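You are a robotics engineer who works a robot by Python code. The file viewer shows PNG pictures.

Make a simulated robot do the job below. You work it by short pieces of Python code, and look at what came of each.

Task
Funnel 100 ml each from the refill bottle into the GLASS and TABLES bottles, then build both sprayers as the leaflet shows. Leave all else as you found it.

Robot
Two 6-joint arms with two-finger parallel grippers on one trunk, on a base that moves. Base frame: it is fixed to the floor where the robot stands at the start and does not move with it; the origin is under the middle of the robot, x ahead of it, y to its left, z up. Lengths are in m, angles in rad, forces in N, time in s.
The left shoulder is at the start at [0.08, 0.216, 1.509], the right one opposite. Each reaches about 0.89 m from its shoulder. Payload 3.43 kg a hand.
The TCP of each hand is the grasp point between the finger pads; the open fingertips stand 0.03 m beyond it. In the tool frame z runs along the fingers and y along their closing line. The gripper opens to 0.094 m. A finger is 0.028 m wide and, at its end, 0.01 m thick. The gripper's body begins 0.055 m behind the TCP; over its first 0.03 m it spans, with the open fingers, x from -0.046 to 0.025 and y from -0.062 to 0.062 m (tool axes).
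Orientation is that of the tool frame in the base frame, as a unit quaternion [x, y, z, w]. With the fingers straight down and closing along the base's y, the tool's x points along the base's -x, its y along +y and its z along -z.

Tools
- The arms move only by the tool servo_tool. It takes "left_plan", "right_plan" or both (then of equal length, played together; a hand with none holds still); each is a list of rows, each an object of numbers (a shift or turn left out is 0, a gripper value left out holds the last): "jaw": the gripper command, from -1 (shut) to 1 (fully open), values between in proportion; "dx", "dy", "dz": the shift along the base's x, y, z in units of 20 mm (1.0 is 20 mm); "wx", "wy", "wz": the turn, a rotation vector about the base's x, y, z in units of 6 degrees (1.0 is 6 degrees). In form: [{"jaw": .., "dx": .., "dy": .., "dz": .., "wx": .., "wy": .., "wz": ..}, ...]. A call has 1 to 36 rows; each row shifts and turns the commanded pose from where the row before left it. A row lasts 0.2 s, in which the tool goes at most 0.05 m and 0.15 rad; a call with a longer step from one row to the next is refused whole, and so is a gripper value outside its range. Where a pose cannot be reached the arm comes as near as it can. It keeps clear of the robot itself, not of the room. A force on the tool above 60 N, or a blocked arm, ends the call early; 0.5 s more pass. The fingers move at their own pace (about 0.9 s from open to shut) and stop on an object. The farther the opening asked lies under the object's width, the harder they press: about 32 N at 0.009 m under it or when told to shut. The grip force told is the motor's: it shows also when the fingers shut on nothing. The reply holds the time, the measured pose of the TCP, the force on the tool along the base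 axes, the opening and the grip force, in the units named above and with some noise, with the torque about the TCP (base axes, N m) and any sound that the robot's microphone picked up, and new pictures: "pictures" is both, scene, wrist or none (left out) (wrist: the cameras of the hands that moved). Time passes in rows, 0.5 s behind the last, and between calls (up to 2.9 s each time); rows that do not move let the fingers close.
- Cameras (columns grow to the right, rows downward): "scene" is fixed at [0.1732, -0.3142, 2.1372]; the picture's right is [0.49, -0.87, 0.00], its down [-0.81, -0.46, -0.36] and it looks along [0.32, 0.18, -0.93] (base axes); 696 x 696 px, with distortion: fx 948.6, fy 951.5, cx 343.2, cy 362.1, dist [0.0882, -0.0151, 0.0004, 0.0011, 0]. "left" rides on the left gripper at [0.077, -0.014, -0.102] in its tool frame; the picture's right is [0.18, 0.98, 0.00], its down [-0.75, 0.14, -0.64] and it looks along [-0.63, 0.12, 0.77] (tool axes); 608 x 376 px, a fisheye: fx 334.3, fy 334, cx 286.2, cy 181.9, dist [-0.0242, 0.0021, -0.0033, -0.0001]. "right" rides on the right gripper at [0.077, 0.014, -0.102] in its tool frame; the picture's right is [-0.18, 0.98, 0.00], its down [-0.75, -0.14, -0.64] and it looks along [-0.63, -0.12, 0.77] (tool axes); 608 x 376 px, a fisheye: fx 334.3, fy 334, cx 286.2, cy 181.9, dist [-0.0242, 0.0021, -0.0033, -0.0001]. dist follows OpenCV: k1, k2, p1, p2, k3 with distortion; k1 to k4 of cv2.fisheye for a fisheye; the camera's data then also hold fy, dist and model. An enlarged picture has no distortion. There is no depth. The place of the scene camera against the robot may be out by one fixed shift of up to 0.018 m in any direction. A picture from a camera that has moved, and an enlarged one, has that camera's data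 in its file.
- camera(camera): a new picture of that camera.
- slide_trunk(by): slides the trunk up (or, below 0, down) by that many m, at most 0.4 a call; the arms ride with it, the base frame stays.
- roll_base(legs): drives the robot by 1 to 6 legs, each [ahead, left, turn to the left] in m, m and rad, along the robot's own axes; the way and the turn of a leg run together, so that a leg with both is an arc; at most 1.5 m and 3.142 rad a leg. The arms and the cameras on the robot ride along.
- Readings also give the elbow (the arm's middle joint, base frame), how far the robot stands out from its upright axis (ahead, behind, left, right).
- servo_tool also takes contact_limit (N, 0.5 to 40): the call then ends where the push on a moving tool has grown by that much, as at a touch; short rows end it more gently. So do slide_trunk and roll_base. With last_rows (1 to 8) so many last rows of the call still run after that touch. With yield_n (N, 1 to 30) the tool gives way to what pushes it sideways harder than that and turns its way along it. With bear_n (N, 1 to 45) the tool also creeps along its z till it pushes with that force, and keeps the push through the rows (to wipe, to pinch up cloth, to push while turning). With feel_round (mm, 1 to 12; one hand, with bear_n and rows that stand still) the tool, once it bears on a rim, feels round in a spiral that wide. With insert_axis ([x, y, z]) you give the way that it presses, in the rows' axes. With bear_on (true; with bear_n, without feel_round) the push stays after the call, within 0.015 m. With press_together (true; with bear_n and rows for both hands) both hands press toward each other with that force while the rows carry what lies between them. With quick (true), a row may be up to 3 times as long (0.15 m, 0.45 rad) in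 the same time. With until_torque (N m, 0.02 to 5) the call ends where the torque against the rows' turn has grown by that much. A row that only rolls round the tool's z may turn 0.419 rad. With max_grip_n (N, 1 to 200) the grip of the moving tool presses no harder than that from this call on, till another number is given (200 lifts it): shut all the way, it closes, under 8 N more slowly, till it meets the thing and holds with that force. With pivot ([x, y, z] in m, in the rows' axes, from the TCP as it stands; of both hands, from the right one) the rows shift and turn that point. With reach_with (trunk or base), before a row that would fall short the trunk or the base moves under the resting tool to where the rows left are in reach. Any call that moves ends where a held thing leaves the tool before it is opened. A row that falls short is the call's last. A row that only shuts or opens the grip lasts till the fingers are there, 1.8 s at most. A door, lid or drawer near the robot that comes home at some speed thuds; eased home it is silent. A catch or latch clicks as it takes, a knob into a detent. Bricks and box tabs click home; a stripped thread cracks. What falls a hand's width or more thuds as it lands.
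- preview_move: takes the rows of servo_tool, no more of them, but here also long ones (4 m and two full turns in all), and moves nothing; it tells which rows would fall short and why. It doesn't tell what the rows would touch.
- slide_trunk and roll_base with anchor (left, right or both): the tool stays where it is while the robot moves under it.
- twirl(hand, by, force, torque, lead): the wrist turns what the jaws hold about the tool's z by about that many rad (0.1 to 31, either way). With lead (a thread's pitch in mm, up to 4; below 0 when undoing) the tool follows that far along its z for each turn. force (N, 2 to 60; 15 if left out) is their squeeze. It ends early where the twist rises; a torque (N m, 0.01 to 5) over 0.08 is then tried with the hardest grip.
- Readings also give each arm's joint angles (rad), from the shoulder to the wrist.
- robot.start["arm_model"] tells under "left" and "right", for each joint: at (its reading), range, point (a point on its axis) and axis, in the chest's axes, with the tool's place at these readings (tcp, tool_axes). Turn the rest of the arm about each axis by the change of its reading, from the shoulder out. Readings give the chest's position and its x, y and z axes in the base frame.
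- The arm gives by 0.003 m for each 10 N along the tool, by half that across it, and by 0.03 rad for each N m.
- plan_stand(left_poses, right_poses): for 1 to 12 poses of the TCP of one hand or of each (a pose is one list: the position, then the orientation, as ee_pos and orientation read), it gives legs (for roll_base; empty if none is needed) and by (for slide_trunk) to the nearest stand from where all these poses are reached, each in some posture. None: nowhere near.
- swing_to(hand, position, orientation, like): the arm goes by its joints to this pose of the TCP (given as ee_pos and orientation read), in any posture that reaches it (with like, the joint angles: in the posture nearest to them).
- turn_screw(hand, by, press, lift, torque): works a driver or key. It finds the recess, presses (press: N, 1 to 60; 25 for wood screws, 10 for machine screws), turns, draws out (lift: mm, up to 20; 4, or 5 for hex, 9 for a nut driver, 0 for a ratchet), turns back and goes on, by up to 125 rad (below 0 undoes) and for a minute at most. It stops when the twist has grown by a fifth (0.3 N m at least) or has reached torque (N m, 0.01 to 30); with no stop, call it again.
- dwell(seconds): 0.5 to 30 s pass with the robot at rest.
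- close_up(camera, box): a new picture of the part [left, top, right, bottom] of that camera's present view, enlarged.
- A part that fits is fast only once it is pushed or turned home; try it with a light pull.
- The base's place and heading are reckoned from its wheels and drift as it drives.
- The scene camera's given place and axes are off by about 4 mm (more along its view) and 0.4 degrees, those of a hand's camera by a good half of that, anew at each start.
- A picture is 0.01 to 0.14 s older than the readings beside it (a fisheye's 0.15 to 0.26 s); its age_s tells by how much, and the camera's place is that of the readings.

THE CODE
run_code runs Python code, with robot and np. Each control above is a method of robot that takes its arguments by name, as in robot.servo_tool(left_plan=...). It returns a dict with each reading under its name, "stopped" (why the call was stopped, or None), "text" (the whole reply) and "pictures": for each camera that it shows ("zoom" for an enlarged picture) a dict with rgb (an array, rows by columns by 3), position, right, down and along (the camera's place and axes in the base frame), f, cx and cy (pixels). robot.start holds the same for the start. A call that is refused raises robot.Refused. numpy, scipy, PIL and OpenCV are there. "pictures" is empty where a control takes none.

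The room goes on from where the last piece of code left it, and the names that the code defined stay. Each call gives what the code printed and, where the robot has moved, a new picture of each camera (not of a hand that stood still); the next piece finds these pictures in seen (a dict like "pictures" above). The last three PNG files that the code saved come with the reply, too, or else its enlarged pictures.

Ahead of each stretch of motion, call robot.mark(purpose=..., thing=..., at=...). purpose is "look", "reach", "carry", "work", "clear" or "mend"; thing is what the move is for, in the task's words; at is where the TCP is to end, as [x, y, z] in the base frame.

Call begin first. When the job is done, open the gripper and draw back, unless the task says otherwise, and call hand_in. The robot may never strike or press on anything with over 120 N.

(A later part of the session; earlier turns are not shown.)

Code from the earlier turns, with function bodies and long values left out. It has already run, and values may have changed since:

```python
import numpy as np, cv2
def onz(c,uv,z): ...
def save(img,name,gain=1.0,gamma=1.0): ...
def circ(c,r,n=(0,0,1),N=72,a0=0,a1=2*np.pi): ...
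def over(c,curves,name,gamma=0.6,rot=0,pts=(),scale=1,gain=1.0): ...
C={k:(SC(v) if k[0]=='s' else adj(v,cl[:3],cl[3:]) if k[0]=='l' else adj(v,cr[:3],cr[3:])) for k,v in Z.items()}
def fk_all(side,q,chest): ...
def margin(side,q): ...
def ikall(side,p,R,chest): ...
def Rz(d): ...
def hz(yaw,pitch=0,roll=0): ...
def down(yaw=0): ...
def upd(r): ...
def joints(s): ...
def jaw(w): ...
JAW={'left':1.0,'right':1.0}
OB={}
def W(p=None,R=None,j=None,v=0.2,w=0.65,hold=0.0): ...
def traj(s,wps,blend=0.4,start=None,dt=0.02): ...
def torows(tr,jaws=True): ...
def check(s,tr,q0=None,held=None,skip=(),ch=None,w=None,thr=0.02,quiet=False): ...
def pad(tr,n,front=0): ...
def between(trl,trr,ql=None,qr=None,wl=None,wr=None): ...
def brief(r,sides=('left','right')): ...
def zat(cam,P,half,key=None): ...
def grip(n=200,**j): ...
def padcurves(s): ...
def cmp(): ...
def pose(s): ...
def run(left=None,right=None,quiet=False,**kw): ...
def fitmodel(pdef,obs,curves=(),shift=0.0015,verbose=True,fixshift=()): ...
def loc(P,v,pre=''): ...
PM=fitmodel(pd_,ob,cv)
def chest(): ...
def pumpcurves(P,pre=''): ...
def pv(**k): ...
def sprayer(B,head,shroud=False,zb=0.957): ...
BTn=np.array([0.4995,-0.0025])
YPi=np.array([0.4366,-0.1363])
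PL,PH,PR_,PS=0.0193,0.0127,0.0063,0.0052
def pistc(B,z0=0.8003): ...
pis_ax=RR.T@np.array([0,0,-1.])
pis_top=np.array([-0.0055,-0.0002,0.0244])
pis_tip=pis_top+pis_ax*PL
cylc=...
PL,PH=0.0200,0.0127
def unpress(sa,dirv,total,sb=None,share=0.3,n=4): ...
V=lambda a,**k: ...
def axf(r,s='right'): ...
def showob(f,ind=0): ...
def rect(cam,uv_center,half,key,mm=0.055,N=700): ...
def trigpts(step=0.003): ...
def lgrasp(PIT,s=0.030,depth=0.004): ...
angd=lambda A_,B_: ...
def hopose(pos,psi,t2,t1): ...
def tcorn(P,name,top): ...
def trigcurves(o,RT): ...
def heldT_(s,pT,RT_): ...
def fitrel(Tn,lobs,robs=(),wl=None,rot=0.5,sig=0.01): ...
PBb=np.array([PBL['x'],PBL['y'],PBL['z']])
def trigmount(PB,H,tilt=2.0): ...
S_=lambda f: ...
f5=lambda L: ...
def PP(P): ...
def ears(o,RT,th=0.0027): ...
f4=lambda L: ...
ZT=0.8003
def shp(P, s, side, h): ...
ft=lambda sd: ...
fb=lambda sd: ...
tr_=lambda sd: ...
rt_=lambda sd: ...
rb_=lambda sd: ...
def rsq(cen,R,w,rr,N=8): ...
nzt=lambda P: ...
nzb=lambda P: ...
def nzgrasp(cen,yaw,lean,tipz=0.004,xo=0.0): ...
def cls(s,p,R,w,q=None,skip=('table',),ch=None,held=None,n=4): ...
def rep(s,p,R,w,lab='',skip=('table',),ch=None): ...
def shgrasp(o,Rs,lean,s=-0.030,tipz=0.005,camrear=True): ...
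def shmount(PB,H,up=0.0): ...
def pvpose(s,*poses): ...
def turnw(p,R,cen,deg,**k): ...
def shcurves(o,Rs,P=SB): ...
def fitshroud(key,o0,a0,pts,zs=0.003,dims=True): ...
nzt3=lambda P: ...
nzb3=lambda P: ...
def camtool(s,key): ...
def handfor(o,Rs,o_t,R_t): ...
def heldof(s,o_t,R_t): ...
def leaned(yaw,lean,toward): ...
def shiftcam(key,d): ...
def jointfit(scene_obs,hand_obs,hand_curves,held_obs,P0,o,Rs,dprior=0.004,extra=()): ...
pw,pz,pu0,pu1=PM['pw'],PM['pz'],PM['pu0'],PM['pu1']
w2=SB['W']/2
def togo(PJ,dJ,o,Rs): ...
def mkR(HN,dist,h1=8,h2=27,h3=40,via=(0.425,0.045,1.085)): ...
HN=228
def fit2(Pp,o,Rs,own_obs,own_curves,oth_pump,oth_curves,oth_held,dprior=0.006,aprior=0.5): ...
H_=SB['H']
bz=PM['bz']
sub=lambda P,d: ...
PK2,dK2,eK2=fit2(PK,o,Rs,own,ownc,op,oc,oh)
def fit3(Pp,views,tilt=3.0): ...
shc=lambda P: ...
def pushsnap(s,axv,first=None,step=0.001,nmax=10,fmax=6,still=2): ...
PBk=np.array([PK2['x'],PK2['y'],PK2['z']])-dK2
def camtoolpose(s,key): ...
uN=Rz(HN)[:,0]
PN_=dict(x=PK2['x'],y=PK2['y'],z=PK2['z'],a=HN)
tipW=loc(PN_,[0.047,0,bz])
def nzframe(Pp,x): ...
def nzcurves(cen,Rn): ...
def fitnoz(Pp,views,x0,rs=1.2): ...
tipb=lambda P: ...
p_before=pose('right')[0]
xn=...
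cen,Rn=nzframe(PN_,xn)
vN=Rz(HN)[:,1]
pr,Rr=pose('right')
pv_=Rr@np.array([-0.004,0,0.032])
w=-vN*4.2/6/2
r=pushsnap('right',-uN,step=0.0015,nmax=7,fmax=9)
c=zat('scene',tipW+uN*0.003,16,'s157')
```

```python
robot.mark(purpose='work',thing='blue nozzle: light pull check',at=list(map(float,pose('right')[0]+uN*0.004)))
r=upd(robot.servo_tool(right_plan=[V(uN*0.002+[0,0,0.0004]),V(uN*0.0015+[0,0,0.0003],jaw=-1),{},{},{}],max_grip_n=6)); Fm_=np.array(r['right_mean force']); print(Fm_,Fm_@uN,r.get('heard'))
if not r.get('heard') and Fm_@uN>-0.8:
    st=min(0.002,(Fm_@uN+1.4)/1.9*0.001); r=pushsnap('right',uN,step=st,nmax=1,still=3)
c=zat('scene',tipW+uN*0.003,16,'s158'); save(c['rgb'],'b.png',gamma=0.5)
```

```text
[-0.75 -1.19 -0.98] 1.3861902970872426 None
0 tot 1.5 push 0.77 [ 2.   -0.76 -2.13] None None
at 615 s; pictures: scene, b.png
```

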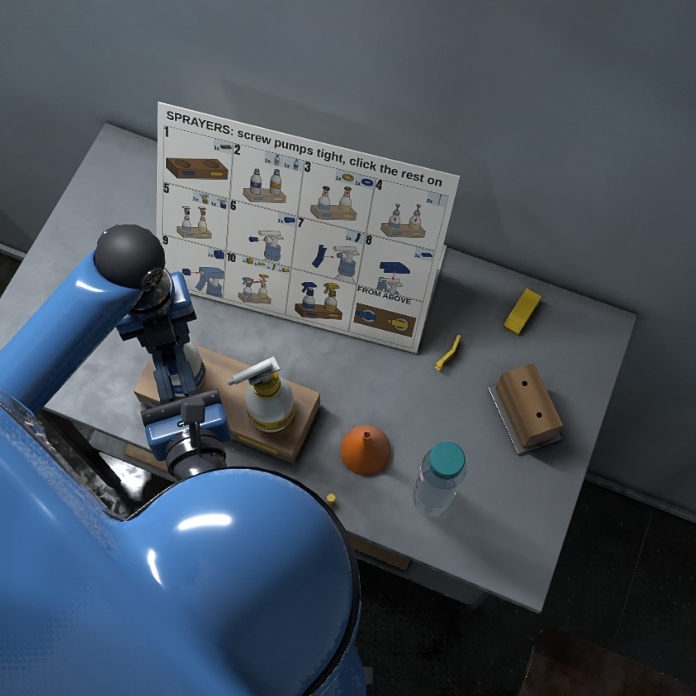

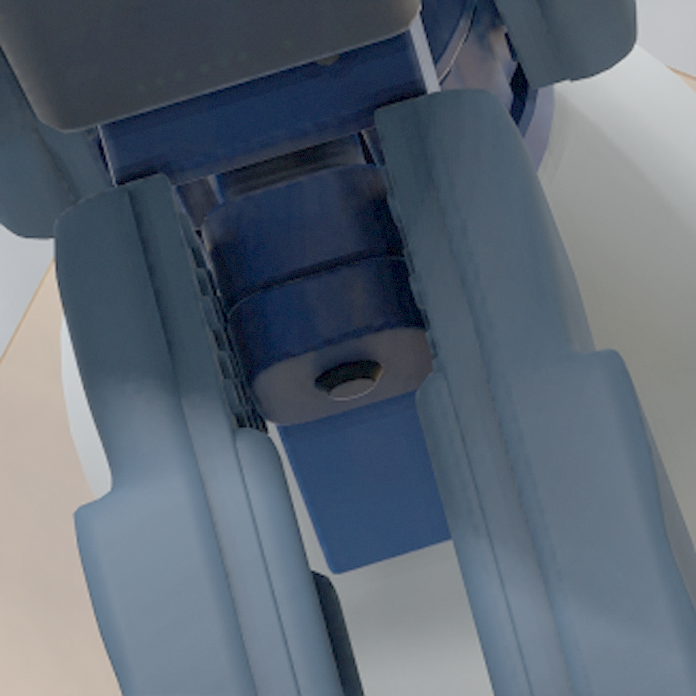

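```python
pr,Rr=pose('right')
robot.mark(purpose='clear',thing='blue nozzle',at=list(map(float,pr+uN*0.028)))
r=grip(n=200,right=jaw(0.03)); print(r.get('heard'))
trr=traj('right',[W(pr+uN*0.028+[0,0,0.004],v=0.08,hold=0.3)]); print(pv(right=trr)); r=run(right=trr); print(r.get('heard'))
c=zat('scene',tipW+uN*0.003,22,'s159'); save(c['rgb'],'a.png',gamma=0.5)
c=zat('right',tipW-eK2,40,'r159'); save(c['rgb'],'b.png',gamma=0.5)
c=zat('scene',np.r_[BTn[:2],0.995],40,'s160'); over(c,pumpcurves(dict(x=BTn[0],y=BTn[1],z=0.9575,a=146)),'c.png')
```

```text
right p [0.4371 0.0857 1.0304] F [0.7, 0.6, -0.5] T [0.01, -0.03, -0.05] w 0.0297 g 0.1 q [-1.03 -0.45  0.    1.83 -1.6  -0.2  -1.51]
t 615.3 stopped: None | right joints allow a turn about the tool's z of: [4.538, -1.571] | chest [0.1301, -0.0007, 1.5061]
None
ok
right p [0.4181 0.0653 1.0353] F [0.0, 0.0, 0.3] T [0.01, 0.03, -0.03] w 0.0297 g 0.0 q [-1.08 -0.53  0.    1.89 -1.66 -0.24 -1.44]
t 616.7 stopped: None | right joints allow a turn about the tool's z of: [4.538, -1.571] | chest [0.1302, -0.0006, 1.5061]
   right err mm [-0.5 -0.8  1.3] deg [ 0.02 -0.07  0.04]
None
at 617 s; pictures: scene, right, a.png, b.png, c.png
```

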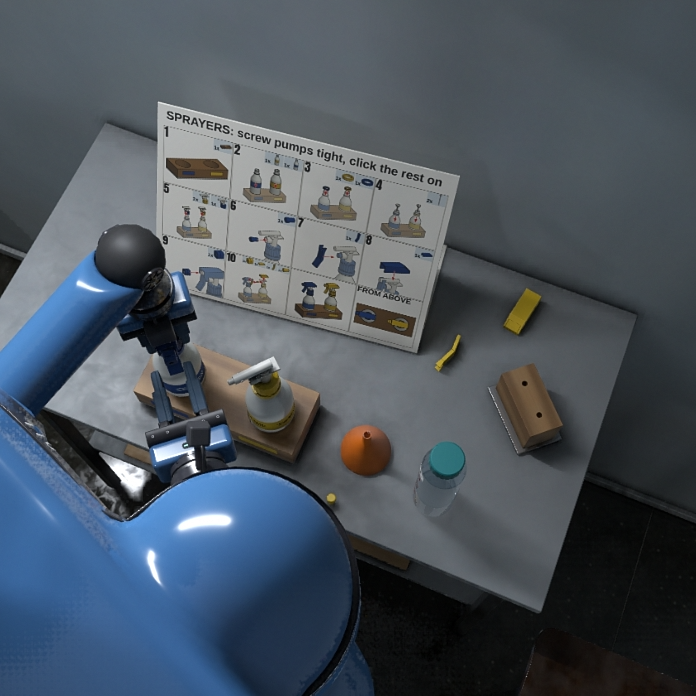

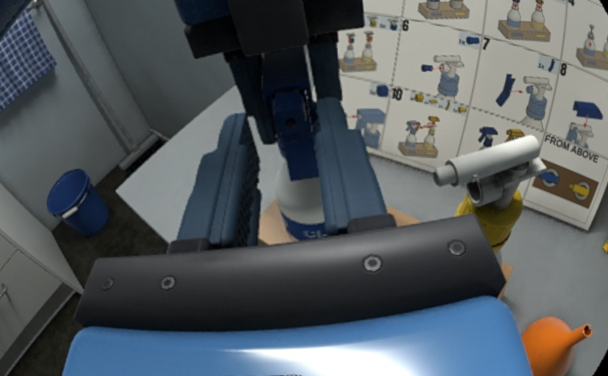

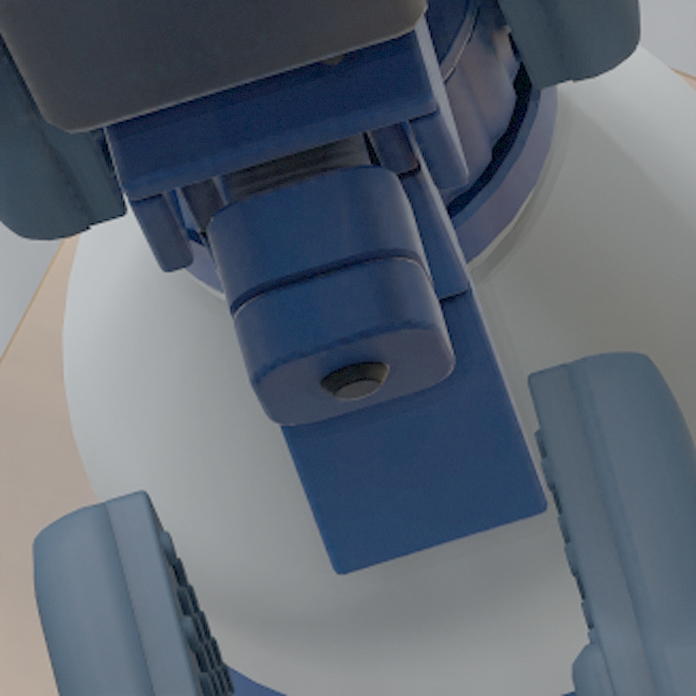

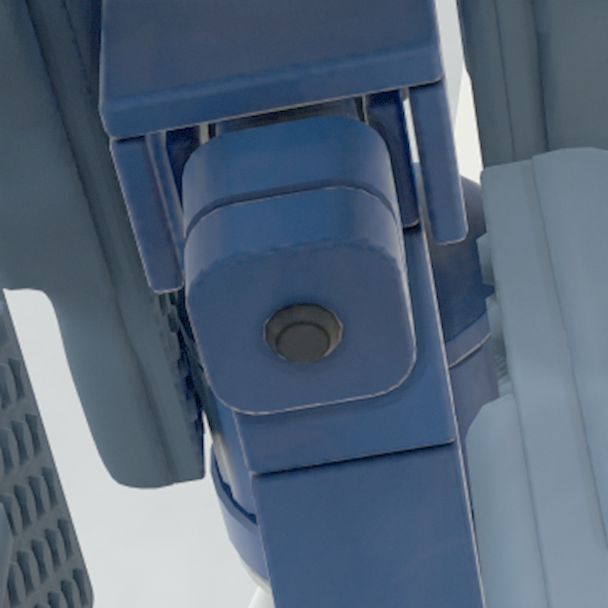

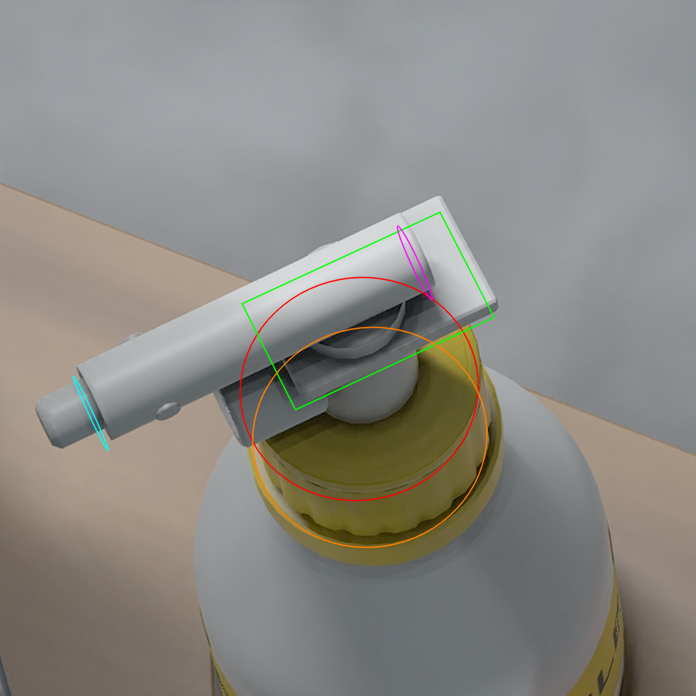

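```python
ob=[('s160',lambda P,v=v:loc(P,v),uv) for v,uv in (([pu0,-pw,pz],(441,195)),([pu0,pw,pz],(499,305)),([pu1,pw,pz],(299,397)),([PM['b2'],0,bz],(47,424)),([PM['b1'],-PM['rb'],bz],(78,369)),([PM['b1'],PM['rb'],bz],(109,440)))]
PY=fitmodel(dict(x=(BTn[0],0.01),y=(BTn[1],0.01),z=(0.9578,0.0003),a=(146,5)),ob)
PYb=np.array([PY['x'],PY['y'],PY['z']]); OB['yspray']=sprayer(PYb,PY['a']); OB['bspray']=sprayer(PBb,96.8,True)
for H in (200,215,230,245,260):
    for pit in (0,10,20,30):
        u=Rz(H)[:,0]; R=hz(H-180,pit,180); tipc=PYb+u*0.036+[0,0,0.0387]; p=tipc-R[:,2]*0.03
        sols=ikall('right',p+u*0.025,R,chest())
        print(H,pit,[(np.round(q,2).tolist(),round(float(margin('right',q)),2)) for q in sols][:1],pvpose('right',(p+u*0.025,R),(p,R))[:150] if sols else '', cls('right',p,R,0.013,sols[0],skip=('yspray',),n=2) if sols else '')
```

```text
{'x': (0.5013, 0.0002), 'y': (-0.002, 0.0002), 'z': (0.9578, 0.0003), 'a': (146.5258, 0.2814)}
shifts []
[('s160', (441, 195), [0.6, 4.0]), ('s160', (499, 305), [-2.3, -1.4]), ('s160', (299, 397), [-0.0, 0.6]), ('s160', (47, 424), [0.0, 1.0]), ('s160', (78, 369), [-0.7, -0.4]), ('s160', (109, 440), [2.7, -3.4])]
200 0 [([-1.43, -0.53, 0.0, 1.62, -1.81, -1.14, -1.04], 0.44)] right hand would fall short: row 1, 2 (row 1: the arm would meet the robot's body; short by 0.103 m and 0.489 rad; no clear posture reaches the last p [('fing/tables', 23), ('body/tables', 94)]
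200 10 [([-1.4, -0.58, 0.0, 1.79, -1.58, -1.02, -1.25], 0.47)] right hand would fall short: row 1, 2 (row 1: the arm would meet the robot's body; short by 0.1 m and 0.454 rad; no clear posture reaches the last pos [('fing/tables', 25), ('fing/bspray', 105)]
200 20 [([-1.32, -0.61, 0.0, 1.94, -1.31, -0.93, -1.52], 0.54)] right hand would fall short: row 1, 2 (row 1: the arm would meet the robot's body; short by 0.098 m and 0.489 rad; no clear posture reaches the last p [('fing/tables', 28), ('fing/bspray', 104)]
200 30 [([-1.21, -0.62, 0.0, 2.07, -0.99, -0.9, -1.85], 0.5)] right hand would fall short: row 1, 2 (row 1: the arm would meet the robot's body; short by 0.095 m and 0.541 rad; another posture of the arm reaches  [('fing/tables', 29), ('fing/bspray', 103)]
215 0 [([-0.7, -0.63, 0.0, 1.66, 0.17, 0.55, 3.0], 0.01)] right hand would fall short: row 1, 2 (row 1: joint 4 at its end (1 is at the shoulder); short by 0.009 m and 0.017 rad; another posture of the arm re [('fing/tables', 23), ('body/tables', 95)]
215 10 [([-0.69, -0.69, 0.0, 1.83, -2.83, -0.27, -0.29], 0.03)] ok [('fing/tables', 25), ('body/tables', 106)]
215 20 [([-0.68, -0.71, 0.0, 1.98, -1.02, -0.08, -2.09], 0.44)] ok [('fing/tables', 28), ('body/tables', 112)]
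215 30 [([-0.67, -0.7, 0.0, 2.1, -0.15, -0.35, -2.97], 0.03)] ok [('fing/tables', 30), ('fing/bspray', 112)]
230 0 [([0.13, -0.55, 0.0, 1.63, -1.28, 1.07, -2.13], 0.6)] right hand would fall short: row 1, 2 (row 1: joint 4 at its end (1 is at the shoulder); short by 0.109 m and 0.14 rad; another posture of the arm rea [('fing/tables', 23), ('body/refill', 95)]
230 10 [([0.1, -0.6, 0.0, 1.8, -1.52, 0.95, -1.9], 0.55)] right hand would fall short: row 1, 2 (row 1: the arm can't take that pose from this posture; short by 0.115 m and 0.035 rad; another posture of the a [('fing/tables', 25), ('body/refill', 97)]
230 20 [([0.02, -0.63, 0.0, 1.95, -1.82, 0.86, -1.61], 0.52)] ok [('fing/tables', 28), ('body/refill', 104)]
230 30 [([-0.09, -0.63, 0.0, 2.07, -2.17, 0.83, -1.25], 0.49)] right hand would fall short: row 1, 2 (row 1: the arm can't take that pose from this posture; short by 0.113 m and 0.279 rad; another posture of the a [('fing/tables', 30), ('body/refill', 111)]
245 0 [([0.31, -0.38, 0.0, 1.54, -1.52, 1.46, -1.98], 0.55)] right hand would fall short: row 1, 2 (row 1: the arm can't take that pose from this posture; short by 0.148 m and 0.314 rad; another posture of the a [('fing/tables', 23), ('body/refill', 56)]
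245 10 [([0.29, -0.43, 0.0, 1.71, -1.7, 1.39, -1.83], 0.62)] right hand would fall short: row 1, 2 (row 1: the arm can't take that pose from this posture; short by 0.146 m and 0.279 rad; another posture of the a [('fing/tables', 26), ('body/refill', 59)]
245 20 [([0.23, -0.46, 0.0, 1.86, -1.89, 1.33, -1.66], 0.68)] ok [('fing/tables', 28), ('body/refill', 66)]
245 30 [([0.14, -0.47, 0.0, 1.99, -2.1, 1.29, -1.46], 0.58)] right hand would fall short: row 1, 2 (row 1: the arm can't take that pose from this posture; short by 0.137 m and 0.401 rad; another posture of the a [('fing/tables', 30), ('body/refill', 79)]
260 0 [([0.31, -0.18, 0.0, 1.39, -1.62, 1.7, -1.94], 0.31)] right hand would fall short: row 1, 2 (row 1: the arm can't take that pose from this posture; short by 0.164 m and 0.559 rad; another posture of the a [('body/refill', 0), ('fing/tables', 24)]
260 10 [([0.3, -0.23, 0.0, 1.57, -1.77, 1.65, -1.82], 0.36)] right hand would fall short: row 1, 2 (row 1: the arm can't take that pose from this posture; short by 0.163 m and 0.524 rad; another posture of the a [('body/refill', 13), ('fing/tables', 26)]
260 20 [([0.26, -0.26, 0.0, 1.73, -1.93, 1.61, -1.7], 0.4)] ok [('fing/tables', 28), ('body/refill', 39)]
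260 30 [([0.19, -0.28, 0.0, 1.86, -2.09, 1.59, -1.57], 0.42)] ok [('fing/tables', 30), ('body/refill', 68)]
at 617 s; pictures: scene
```

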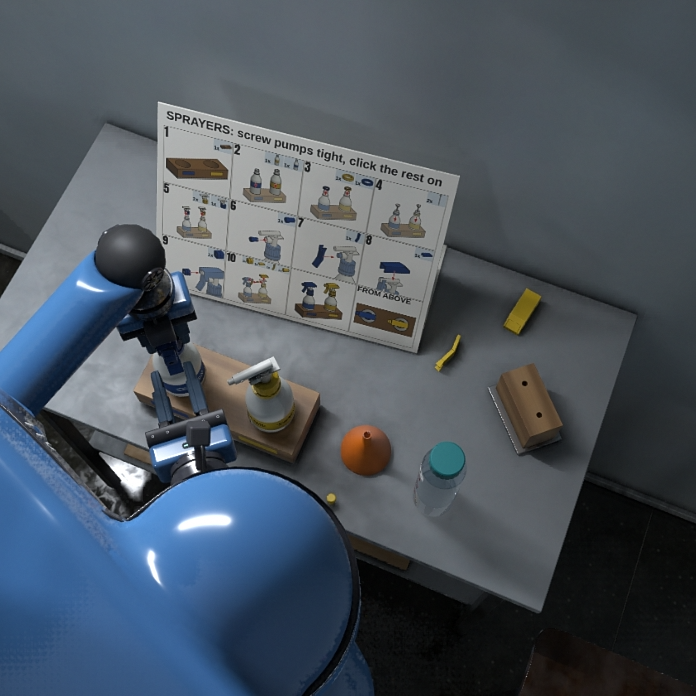

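```python
print(PL,PH,PR_,PS,YPi, pis_top,pis_ax,pis_tip)
c=zat('scene',np.array([0.4366,-0.1363,0.81]),14,'s161'); save(c['rgb'],'a.png',gamma=0.8)
```

```text
0.02 0.0127 0.0063 0.0052 [ 0.4366 -0.1363] [-0.0055 -0.0002  0.0244] [-0.1425  0.0027  0.9898] [-0.0082 -0.0001  0.0435]
at 617 s; pictures: a.png
```

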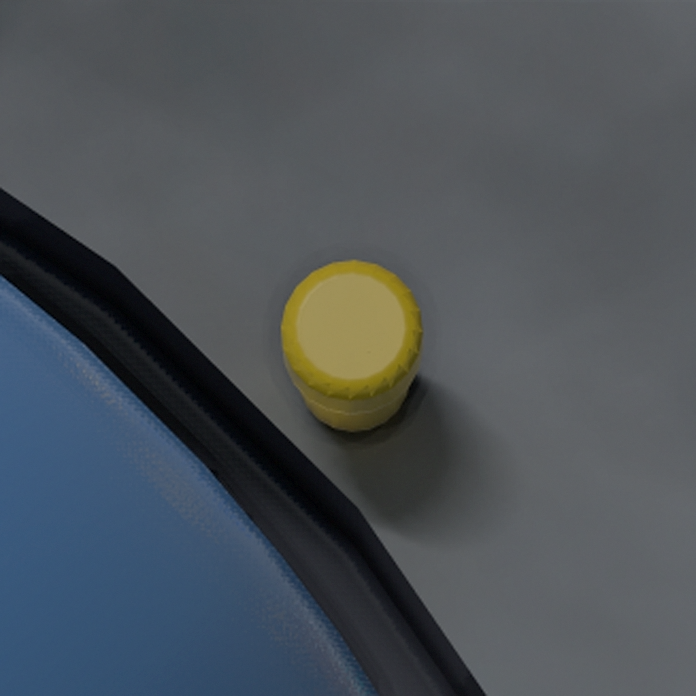

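```python
YP3=onz(C['s161'],(351,326),ZT+PL); print(np.round(YP3,4))
def pisgrasp(top,yaw):
    p,R=nzgrasp(top,yaw,-8,0.01); return np.r_[top[:2],ZT+PL]-R@np.array([-0.0055,0,0.0244]),R
def pismount(PB,H,gap=0.0):
    u=Rz(H)[:,0]; R=hz(H-180,8,0); top=PB+u*(0.029+gap)+[0,0,PM['cz']]; return top-R@np.array([-0.0055,0,0.0244]),R
for yaw in (-30,0,20,40,60,90):
    rep('right',*pisgrasp(YP3,yaw),0.03,f'pick {yaw}',skip=('table','ypiston'))
for H in (212,216,220,224,228):
    p,R=pismount(PYb,H,0.028); sols=ikall('right',p,R,chest()); print(H,[np.round(q,2).tolist() for q in sols])
    pk,Rk_=pisgrasp(YP3,20)
    print('   ',pvpose('right',(np.array([0.40,-0.06,1.03]),hz(30,50,90)),(pk+[0,0,0.05],Rk_),(pk+[0,0,0.13],hz(H-180,55,0)),(p,R),pismount(PYb,H,0.0))[:200])
```

```text
[ 0.4371 -0.1362  0.8203]
pick -30 right [ 0.435 -0.135  0.845] [([-0.25, -0.22, 0.0, 1.6, 0.1, -1.48, 0.76], 0.53)] [('body/funnel', 33), ('fing/funnel', 39), ('fing/stand', 43), ('body/stand', 56)]
pick 0 right [ 0.435 -0.136  0.845] [([-0.3, -0.2, 0.0, 1.58, 0.04, -1.52, 0.29], 0.49)] [('body/funnel', 35), ('fing/stand', 43), ('fing/funnel', 46), ('body/stand', 50)]
pick 20 right [ 0.435 -0.137  0.845] [([-0.33, -0.2, 0.0, 1.58, -0.0, -1.52, -0.02], 0.48)] [('body/funnel', 33), ('fing/funnel', 39), ('fing/stand', 44), ('body/stand', 48)]
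pick 40 right [ 0.436 -0.138  0.845] [([-0.37, -0.2, 0.0, 1.58, -0.05, -1.51, -0.33], 0.49)] [('fing/funnel', 32), ('body/funnel', 32), ('body/stand', 51), ('fing/stand', 51)]
pick 60 right [ 0.436 -0.138  0.845] [([-0.4, -0.21, 0.0, 1.59, -0.08, -1.49, -0.64], 0.51)] [('fing/funnel', 28), ('body/funnel', 29), ('body/stand', 48), ('body/tables', 59)]
pick 90 right [ 0.437 -0.138  0.845] [([-0.43, -0.24, 0.0, 1.62, -0.13, -1.44, -1.12], 0.57)] [('fing/funnel', 29), ('body/funnel', 38), ('body/stand', 48), ('cam/refill', 51)]
212 [[-0.87, -0.64, 0.0, 1.76, -2.33, -0.43, 2.42], [-0.87, -0.64, 0.0, 1.76, 0.81, 0.43, -0.72]]
    right hand would fall short: row 1, 2, 3, 4, 5 (row 1: joint 6 at its end (1 is at the shoulder); short by 0.103 m and 1.257 rad; another posture of the arm reaches the last pose; with reach_with the 
216 [[-0.62, -0.65, 0.0, 1.77, -0.02, 0.32, 0.02]]
    right hand would fall short: row 1, 2, 3, 4, 5 (row 1: joint 6 at its end (1 is at the shoulder); short by 0.103 m and 1.257 rad; another posture of the arm reaches the last pose; with reach_with the 
220 [[-0.38, -0.64, 0.0, 1.76, -0.83, 0.44, 0.74], [-0.38, -0.64, 0.0, 1.76, 2.31, -0.44, -2.4]]
    right hand would fall short: row 1, 2, 3, 4, 5 (row 1: joint 6 at its end (1 is at the shoulder); short by 0.103 m and 1.257 rad; another posture of the arm reaches the last pose; with reach_with the 
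224 [[-0.17, -0.62, 0.0, 1.76, -1.2, 0.64, 1.02], [-0.17, -0.62, 0.0, 1.76, 1.95, -0.64, -2.12]]
    right hand would fall short: row 1, 2, 3, 4, 5 (row 1: joint 6 at its end (1 is at the shoulder); short by 0.103 m and 1.257 rad; another posture of the arm reaches the last pose; with reach_with the 
228 [[-0.02, -0.59, 0.0, 1.75, 1.77, -0.83, -2.01], [-0.02, -0.59, 0.0, 1.75, -1.37, 0.83, 1.13]]
    right hand would fall short: row 1, 2, 3, 4, 5 (row 1: joint 6 at its end (1 is at the shoulder); short by 0.103 m and 1.257 rad; another posture of the arm reaches the last pose; with reach_with the
at 617 s; pictures: scene
```

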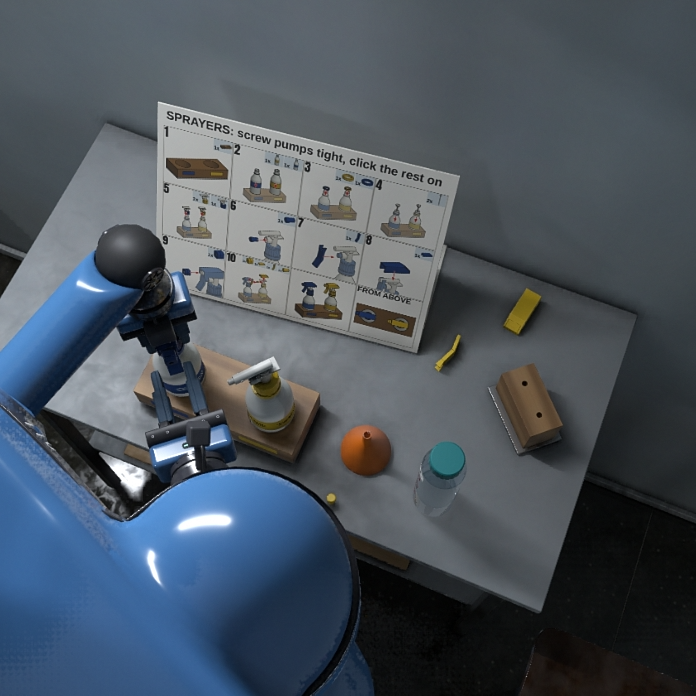

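```python
x=fk_all('right',joints('right'),chest()); print(type(x),[np.shape(k) for k in x] if isinstance(x,(tuple,list)) else x.keys()); print(pose('right')[0])
print([np.round(k,4) for k in x if np.shape(k)==(3,)])
print(torows(traj('right',[W(pose('right')[0]+[0,0,0.05],j=0.2)]))[:2])
```

```text
<class 'tuple'> [(3,), (3, 3), (7, 3), (7, 3)]
[0.4138 0.0664 1.0362]
[array([0.4151, 0.0658, 1.0365])]
[{'dx': 0.0, 'dy': -1.3877787807814457e-15, 'dz': 0.3461538461538405, 'wx': -1.998674692955764e-15, 'wy': 1.2641378661093233e-15, 'wz': 1.5320139457368084e-15, 'jaw': -0.36170212765957455}, {'dx': 0.0, 'dy': 3.469446951953614e-15, 'dz': 0.9038461538461884, 'wx': 6.821702558658084e-15, 'wy': -5.805140371323195e-15, 'wz': -6.487564923166774e-15, 'jaw': 0.2}]
at 617 s; pictures: none, as the robot has not moved
```

```python
def jw(s,q0,q1,ts,ch=None,lift=None,**k):
    "waypoints along a straight line in joint space"
    out=[]
    for i,t in enumerate(ts):
        p,R=fk_all(s,np.array(q0)+(np.array(q1)-np.array(q0))*t,chest() if ch is None else ch)[:2]
        out.append(W(p+(np.array(lift[i]) if lift else 0),R,**k))
    return out
def nearest(s,p,R,q,ch=None):
    sols=ikall(s,p,R,chest() if ch is None else ch); return min(sols,key=lambda a:np.abs(a-q).sum())
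PYAW=92
Pgp,Rgp=pisgrasp(YP3,PYAW); Php=Pgp+[0,0,0.045]
q0=joints('right'); q1=nearest('right',Php+[0,0,0.03],Rgp,q0); print(np.round(q1,2))
ws=jw('right',q0,q1,(0.25,0.5,0.75),lift=[(-0.02,-0.02,0.005),(-0.02,-0.03,0.01),(-0.005,-0.01,0.01)],w=0.72)
trr=traj('right',ws+[W(Php,Rgp,j=jaw(0.03),hold=0.4)],blend=0.45); check('right',trr,thr=0.04,skip=('table',)); print(pv(right=trr),len(trr))
print(np.round([t[0] for t in trr[::2]],3).tolist())
pl,Rl_=pose('left'); axp=pl+Rl_@np.array([-0.003,0,0]); HF=96.8
# the sprayer's heading in the left hand
print('left yaw',np.degrees(np.arctan2(-Rl_[1,0],-Rl_[0,0])))
tot=HF+360-HN
trl=traj('left',[W(pl,Rl_,hold=0.4)]+[turnw(pl,Rl_,axp,tot*t,w=0.74) for t in (0.25,0.5,0.75,1.0)],blend=0.0); print(len(trl),pv(left=trl))
```

```text
[-0.43 -0.28  0.    1.89 -0.13 -1.66 -1.18]
right rows 23 ikerr 0.0000@3 margin 0.44 max dq 0.09 q_end [-0.43 -0.27  0.    1.79 -0.13 -1.57 -1.17]
   near: [('fing', 'yspray', np.float64(-5.7), 3), ('fing', 'funnel', np.float64(29.3), 17), ('fing', 'tables', np.float64(29.9), 5), ('fing', 'ypiston', np.float64(38.0), 21)]
ok 24
[[0.414, 0.066, 1.036], [0.427, 0.048, 1.035], [0.454, 0.008, 1.033], [0.479, -0.032, 1.029], [0.491, -0.071, 1.015], [0.5, -0.109, 0.998], [0.5, -0.133, 0.979], [0.492, -0.143, 0.959], [0.479, -0.149, 0.937], [0.458, -0.144, 0.913], [0.44, -0.139, 0.893], [0.437, -0.138, 0.89]]
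left yaw -132.12266820837712
31 ok
at 617 s; pictures: scene
```

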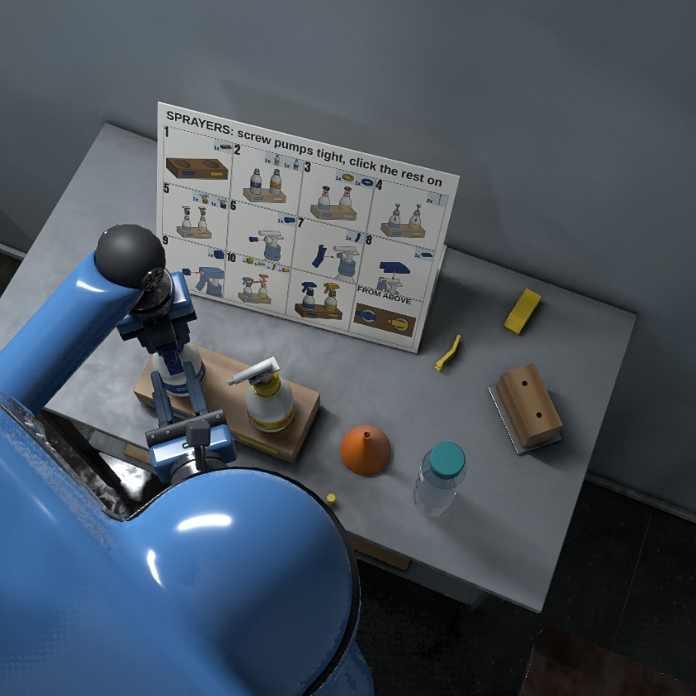

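```python
ws=jw('right',q0,q1,(0.2,0.45,0.72),lift=[(-0.035,-0.005,0.035),(-0.055,-0.01,0.04),(-0.035,-0.005,0.025)],w=0.72)
trr=traj('right',ws+[W(Php,Rgp,j=jaw(0.03),hold=0.4)],blend=0.45); check('right',trr,thr=0.04,skip=('table',)); print(pv(right=trr),len(trr))
print(np.round([t[0] for t in trr[::2]],3).tolist())
between(trl,pad(trr,len(trl)-1),wl=0.035)
c=zat('left',PBk+[0,0,0.02],80,'l162'); Pq=dict(x=axp[0],y=axp[1],z=pl[2]-0.035,a=HN); over(c,pumpcurves(Pq)[::4]+shcurves(*shmount(np.array([Pq['x'],Pq['y'],Pq['z']]),HN,0.001))+[circ([axp[0],axp[1],0.851],0.034)],'a.png')
```

```text
right rows 23 ikerr 0.0000@7 margin 0.44 max dq 0.12 q_end [-0.43 -0.27  0.    1.79 -0.13 -1.57 -1.17]
   near: [('fing', 'yspray', np.float64(5.8), 3), ('fing', 'ypiston', np.float64(38.0), 21)]
right hand would fall short: row 2, 3, 4, 5, 6, 7, 8, 9, 10, 11, 12, 13, 14, 15, 16, 17, 18, 19, 20, 21 (row 2: the arm would meet the robot's body; short by 0.004 m and  24
[[0.414, 0.066, 1.036], [0.423, 0.051, 1.043], [0.444, 0.017, 1.058], [0.457, -0.019, 1.059], [0.464, -0.057, 1.045], [0.469, -0.092, 1.028], [0.466, -0.114, 1.002], [0.463, -0.135, 0.975], [0.456, -0.142, 0.946], [0.446, -0.14, 0.917], [0.438, -0.138, 0.893], [0.437, -0.138, 0.89]]
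   between arms (np.float64(0.0251), 0, 'body', 'fing')
at 617 s; pictures: scene, a.png
```

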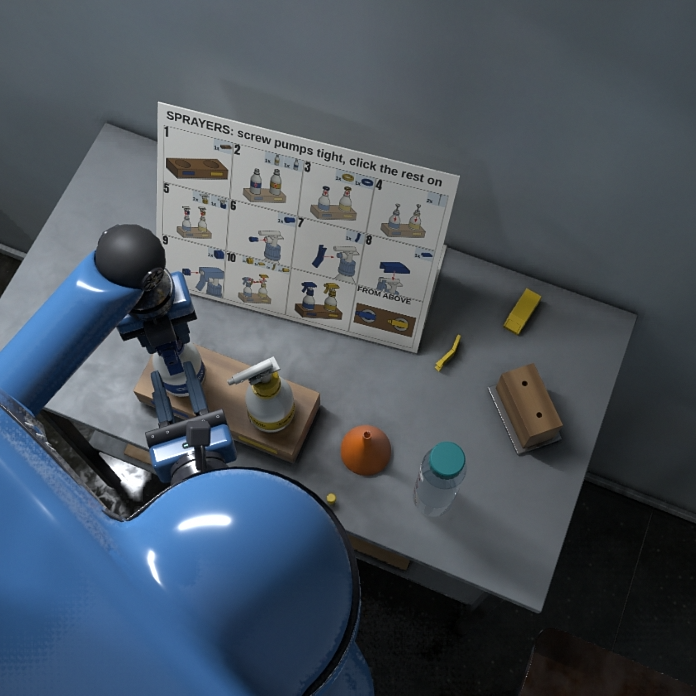

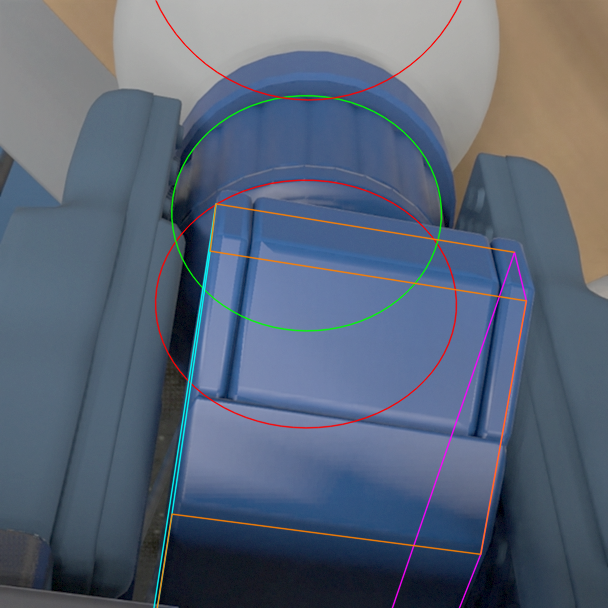

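```python
for lifts in ([(0,0,0.045),(-0.01,0,0.062),(-0.03,0,0.05),(-0.025,0,0.02)],[(-0.003,-0.003,0.05),(-0.015,-0.005,0.065),(-0.035,-0.005,0.055),(-0.03,-0.005,0.025)]):
    ws=jw('right',q0,q1,(0.06,0.25,0.5,0.75),lift=lifts,w=0.72)
    trr=traj('right',ws+[W(Php,Rgp,j=jaw(0.03),hold=0.4)],blend=0.4); check('right',trr,thr=0.04,skip=('table',)); print(pv(right=trr)[:150],len(trr))
    axp=pl+Rl_@np.array([-0.0015,0,0])
    trl=traj('left',[W(pl,Rl_,hold=0.8)]+[turnw(pl,Rl_,axp,tot*t,w=0.74) for t in (0.25,0.5,0.75,1.0)],blend=0.0)
    between(trl,pad(trr,len(trl)-1),wl=0.035); print(len(trl))
    if pv(right=trr)=='ok': break
```

```text
right rows 23 ikerr 0.0000@9 margin 0.44 max dq 0.22 q_end [-0.43 -0.27  0.    1.79 -0.13 -1.57 -1.17]
   near: [('fing', 'yspray', np.float64(27.9), 1), ('fing', 'ypiston', np.float64(38.0), 21)]
ok 24
   between arms (np.float64(0.0165), 3, 'body', 'fing')
33
at 617 s; pictures: scene
```

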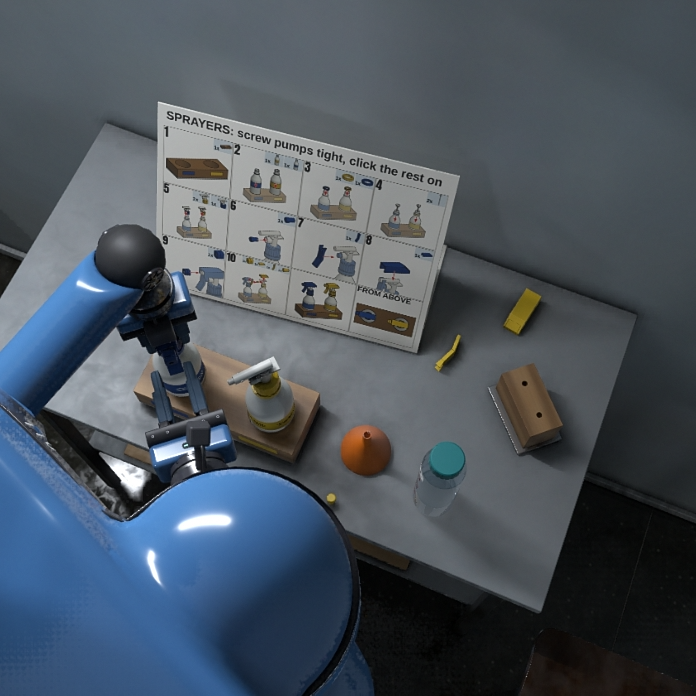

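```python
robot.mark(purpose='work',thing='blue sprayer: turn as in the leaflet (left); yellow piston (right)',at=list(map(float,trl[-1][0])))
r=run(left=trl+[trl[-1]]*2,right=trr,max_grip_n=12); print(r.get('heard'),r.get('left_mean force'))
c=zat('right',YP3-[0,0,0.01],35,'r163'); over(c,pistc(YP3),'a.png')
c=zat('scene',PBb+[0,0.02,0.03],50,'s163'); save(c['rgb'],'b.png',gamma=0.7)
```

```text
left p [0.4868 0.1379 0.998 ] F [-1.6, -0.6, 0.8] T [-0.02, 0.35, 0.0] w 0.0352 g 13.4 q [-0.26 -0.17  0.    2.05  0.01 -1.88  1.96]
right p [ 0.4427 -0.1393  0.8892] F [-0.1, 0.0, 0.0] T [0.02, 0.02, -0.02] w 0.0297 g 0.0 q [-0.42 -0.27  0.    1.79 -0.12 -1.57 -1.18]
t 623.6 stopped: None | left joints allow a turn about the tool's z of: [4.887, -1.047] / right joints allow a turn about the tool's z of: [4.189, -1.745] | chest [0.1299, -0.0008, 1.5061]
   left err mm [-1.5  3.   0.7] deg [0.19 0.48 0.12]
   right err mm [ 0.6  0.1 -0.7] deg [ 0.37 -0.08  0.17]
None [-1.86, -0.33, 0.97]
at 624 s; pictures: scene, right, left, a.png, b.png
```

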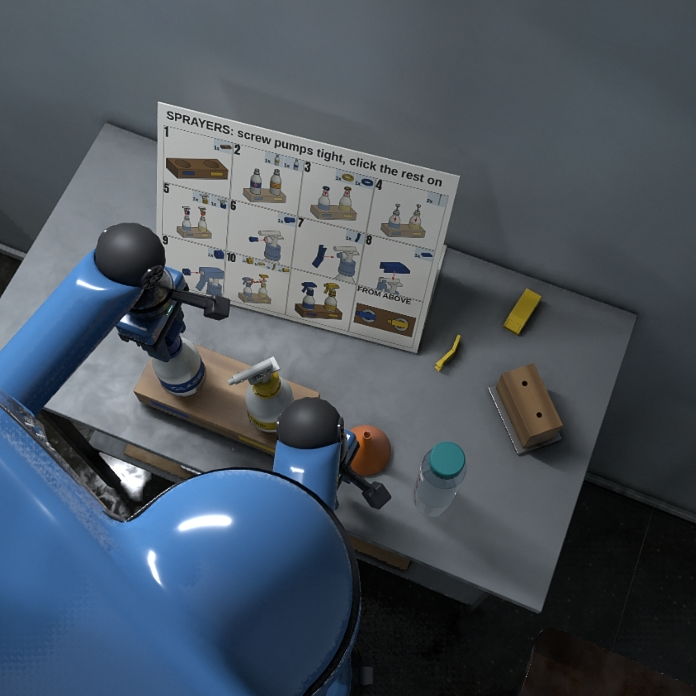

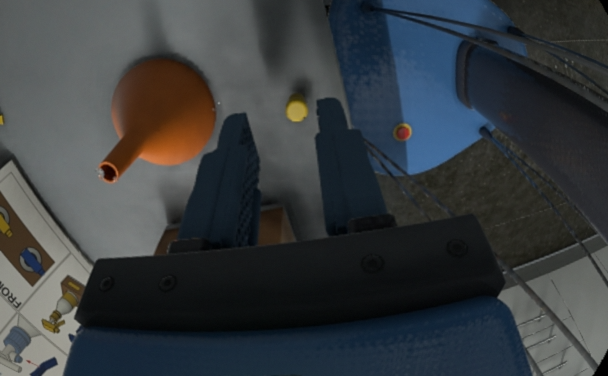

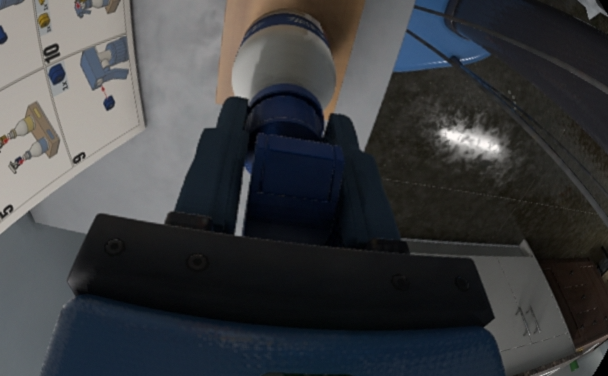

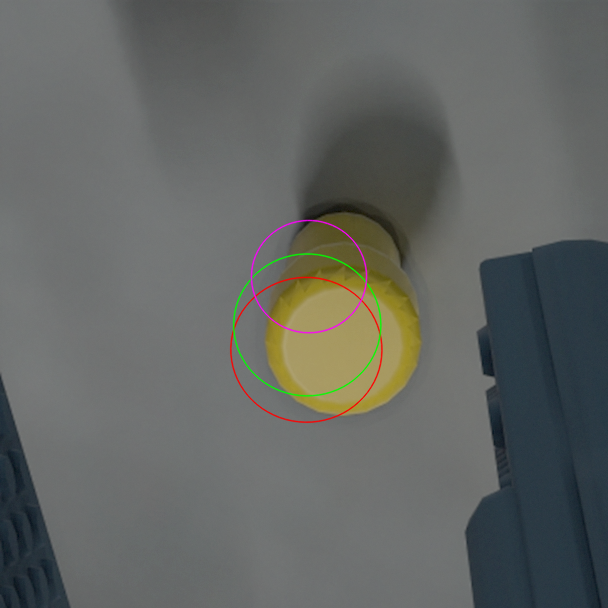

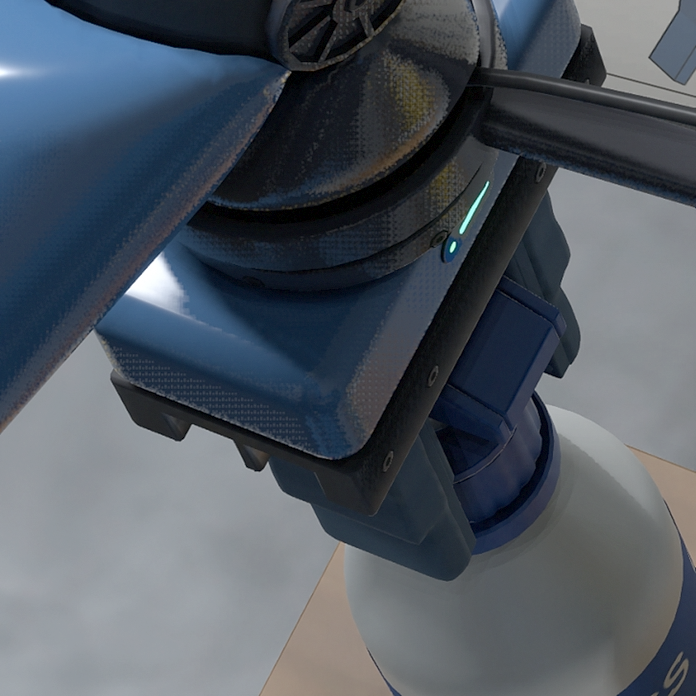

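```python
Pp_=fitmodel(dict(x=(YP3[0],0.01),y=(YP3[1],0.01),z=(ZT,0.0015)),[('r163',lambda P:np.array([P['x'],P['y'],P['z']+PL]),(343,344))],
  [('r163',lambda P:circ([P['x'],P['y'],P['z']+PL-0.0008],PR_,N=120),[(266,340),(343,415),(420,340),(288,392),(398,392)]),('r163',lambda P:circ([P['x'],P['y'],P['z']+0.0005],PS,N=120),[(343,211),(303,232),(388,231)])],fixshift=('r163',))
YP4=np.array([Pp_['x'],Pp_['y'],Pp_['z']+PL]); Pgp,Rgp=pisgrasp(YP4,PYAW); Pgp=Pgp+[0,0,Pp_['z']-ZT]
HP=224; Ppm,Rpm=pismount(PYb,HP,0.034)
qa=nearest('right',Pgp+[0,0,0.1],Rgp,joints('right')); qb=nearest('right',Ppm,Rpm,[-0.17,-0.62,0,1.76,1.95,-0.64,-2.12]); print(np.round(qa,2),np.round(qb,2))
heldPy=np.array([[-0.0055+x,y,z] for x in(-0.006,0.006) for y in(-0.006,0.006) for z in(0.024,0.044)])
trr2=traj('right',[W(Pgp+[0,0,0.07],Rgp,v=0.15)]+jw('right',qa,qb,(0.3,0.6,0.85),w=0.72)+[W(Ppm,Rpm,w=0.6,hold=0.4)],start=(Pgp,Rgp,-1.0),blend=0.4)
check('right',trr2,q0=nearest('right',Pgp,Rgp,joints('right')),held=heldPy,w=0.013,thr=0.04,skip=('table','ypiston'))
print(np.round([t[0] for t in trr2[::2]],3).tolist())
print(pvpose('right',*[(t[0],t[1]) for t in trr2],pismount(PYb,HP,0.0)))
```

```text
{'x': (0.4339, 0.0001), 'y': (-0.1368, 0.0004), 'z': (0.8012, 0.0011)}
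shifts []
[('r163', (343, 344), [0.5, 1.8]), ('r163', 'curve', [1.4, 0.8, 0.3, 0.3, 0.2]), ('r163', 'curve', [0.4, -3.1, 0.5])]
[-0.44 -0.29  0.    1.98 -0.13 -1.74 -1.19] [-0.13 -0.63  0.    1.76  1.92 -0.68 -2.11]
Traceback (most recent call last):
  File "code282", line 8, in <module>
    trr2=traj('right',[W(Pgp+[0,0,0.07],Rgp,v=0.15)]+jw('right',qa,qb,(0.3,0.6,0.85),w=0.72)+[W(Ppm,Rpm,w=0.6,hold=0.4)],start=(Pgp,Rgp,-1.0),blend=0.4)
ValueError: too many values to unpack (expected 2)
at 624 s; pictures: none, as the robot has not moved
```

```python
def mkcarry(start=None):
    return traj('right',[W(Pgp+[0,0,0.07],Rgp,v=0.15)]+jw('right',qa,qb,(0.3,0.6,0.85),w=0.72)+[W(Ppm,Rpm,w=0.6,hold=0.4)],start=start,blend=0.4)
trr2=mkcarry((Pgp,Rgp))
check('right',trr2,q0=nearest('right',Pgp,Rgp,joints('right')),held=heldPy,w=0.013,thr=0.04,skip=('table','ypiston'))
print(np.round([t[0] for t in trr2[::2]],3).tolist(),len(trr2))
print(pvpose('right',*[(t[0],t[1]) for t in trr2],pismount(PYb,HP,0.0)))
pl,Rl_=pose('left'); HY=PY['a']; YAWL=HY-180
Pcy=PYb+[0,0,0.035]; Rcy=down(YAWL)
JAW['left']=jaw(0.06)
def mkleft():
    return traj('left',[W(pl+[0,0,0.035],Rl_,v=0.12),W(pl+[-0.004,0,0.072],leaned(96.8,10,170),v=0.12),W(np.array([0.485,0.07,1.076]),leaned(31,12,155),w=0.74),W(Pcy+[-0.005,0.004,0.072],leaned(YAWL,10,145),w=0.74),W(Pcy+[-0.001,0.001,0.035],leaned(YAWL,2,145),v=0.1),W(Pcy,Rcy,v=0.08,hold=0.4)],blend=0.3)
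trl=mkleft(); check('left',trl,w=0.06,thr=0.02); print(pv(left=trl),len(trl))
between(trl,[(Pgp,Rgp,0.0)]*len(trl),wl=0.06,wr=0.013); between([trl[-1]]*len(trr2),trr2,ql=nearest('left',Pcy,Rcy,joints('left')),qr=nearest('right',Pgp,Rgp,joints('right')),wl=0.06,wr=0.013)
between(trl,pad(trr2,len(trl)-1),qr=nearest('right',Pgp,Rgp,joints('right')),wl=0.06,wr=0.013)
```

```text
right rows 22 ikerr 0.0000@15 margin 0.39 max dq 0.15 q_end [-0.13 -0.63  0.    1.76  1.92 -0.68 -2.11]
   near: [('held', 'yspray', np.float64(19.2), 17), ('fing', 'yspray', np.float64(22.7), 16), ('held', 'tables', np.float64(28.2), 18), ('fing', 'tables', np.float64(33.7), 17), ('fing', 'funnel', np.float64(40.0), 0)]
[[0.434, -0.139, 0.846], [0.434, -0.139, 0.875], [0.428, -0.127, 0.916], [0.411, -0.09, 0.92], [0.395, -0.053, 0.925], [0.392, -0.028, 0.941], [0.392, -0.006, 0.96], [0.404, -0.009, 0.977], [0.42, -0.023, 0.992], [0.433, -0.049, 0.995], [0.438, -0.063, 0.995], [0.438, -0.063, 0.995]] 23
ok
left rows 26 ikerr 0.0000@4 margin 0.04 max dq 0.13 q_end [-0.64  0.04  0.    1.81  0.   -1.85  0.05]
   near: [('fing', 'bspray', np.float64(9.6), 1), ('fing', 'yspray', np.float64(10.5), 23), ('fing', 'tables', np.float64(12.7), 25), ('fing', 'glass', np.float64(14.4), 0)]
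ok 27
   between arms (np.float64(0.0356), 26, 'body', 'body')
   between arms (np.float64(0.0019), 18, 'fing', 'fing')
   between arms (np.float64(0.0087), 26, 'fing', 'fing')
at 624 s; pictures: scene
```

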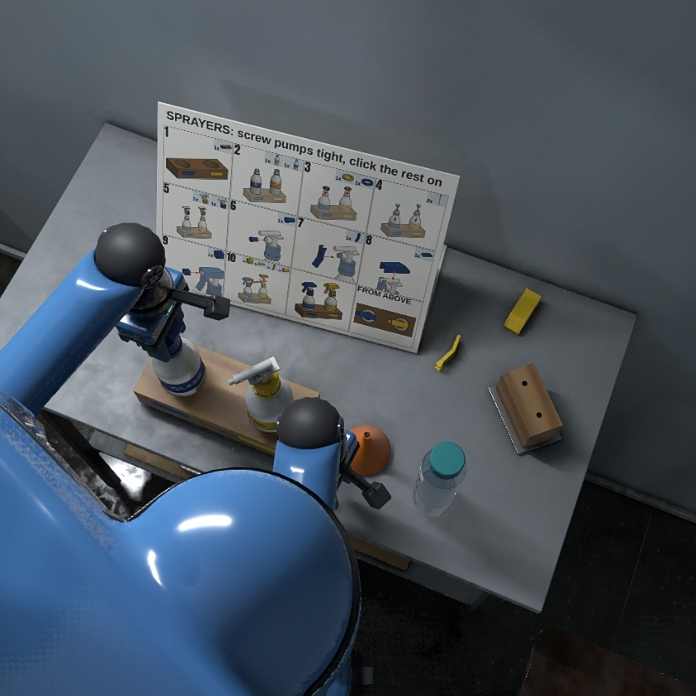

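```python
robot.mark(purpose='clear',thing='blue sprayer',at=list(map(float,pl+[0,0,0.07])))
r=grip(n=200,left=jaw(0.06)); print(r.get('heard'))
pl,Rl_=pose('left'); trl=mkleft()
trr=traj('right',[W(Pgp+[0,0,0.02],Rgp,v=0.08),W(Pgp,Rgp,j=jaw(0.026),v=0.04)])
between(trl,pad(trr,len(trl)-1),wl=0.06)
robot.mark(purpose='reach',thing='yellow pump collar (left hand), yellow piston (right hand)',at=list(map(float,Pcy)))
r=run(left=trl,right=trr); print(r.get('heard'))
c=zat('right',YP4-[0,0,0.01],35,'r164'); over(c,pistc(YP4,YP4[2]-PL)+padcurves('right'),'a.png')
c=zat('left',PYb+[0,0,0.03],85,'l164'); over(c,pumpcurves(PY)+cylc(PY)+padcurves('left'),'b.png')
c=zat('scene',PBb+[0,0.02,0.04],50,'s164'); save(c['rgb'],'c.png',gamma=0.7)
```

```text
left p [0.4868 0.1376 0.9966] F [-0.6, 1.1, 0.0] T [-0.04, 0.02, 0.0] w 0.0599 g 0.1 q [-0.27 -0.17  0.    2.05  0.   -1.88  1.96]
t 624.4 stopped: None | left joints allow a turn about the tool's z of: [4.887, -1.047] | chest [0.1303, -0.0006, 1.506]
None
   between arms (np.float64(0.0356), 26, 'body', 'body')
left p [ 0.5061 -0.0038  0.9941] F [-0.6, 0.5, 0.8] T [0.0, 0.0, 0.01] w 0.0599 g 0.0 q [-0.64  0.04  0.    1.82  0.   -1.85  0.05]
right p [ 0.44   -0.139   0.8465] F [0.1, 0.2, -0.3] T [0.01, 0.0, 0.0] w 0.0259 g 0.2 q [-0.43 -0.25  0.    1.63 -0.13 -1.44 -1.15]
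t 629.7 stopped: None | left joints allow a turn about the tool's z of: [2.967, -2.967] / right joints allow a turn about the tool's z of: [4.014, -1.745] | chest [0.1303, -0.0008, 1.5061]
   left err mm [ 0.9 -0.7 -0.8] deg [-0.16 -0.13 -0.38]
   right err mm [ 1.9  0.  -0.1] deg [-0.2  -0.18 -0.45]
None
at 630 s; pictures: scene, right, left, a.png, b.png, c.png
```

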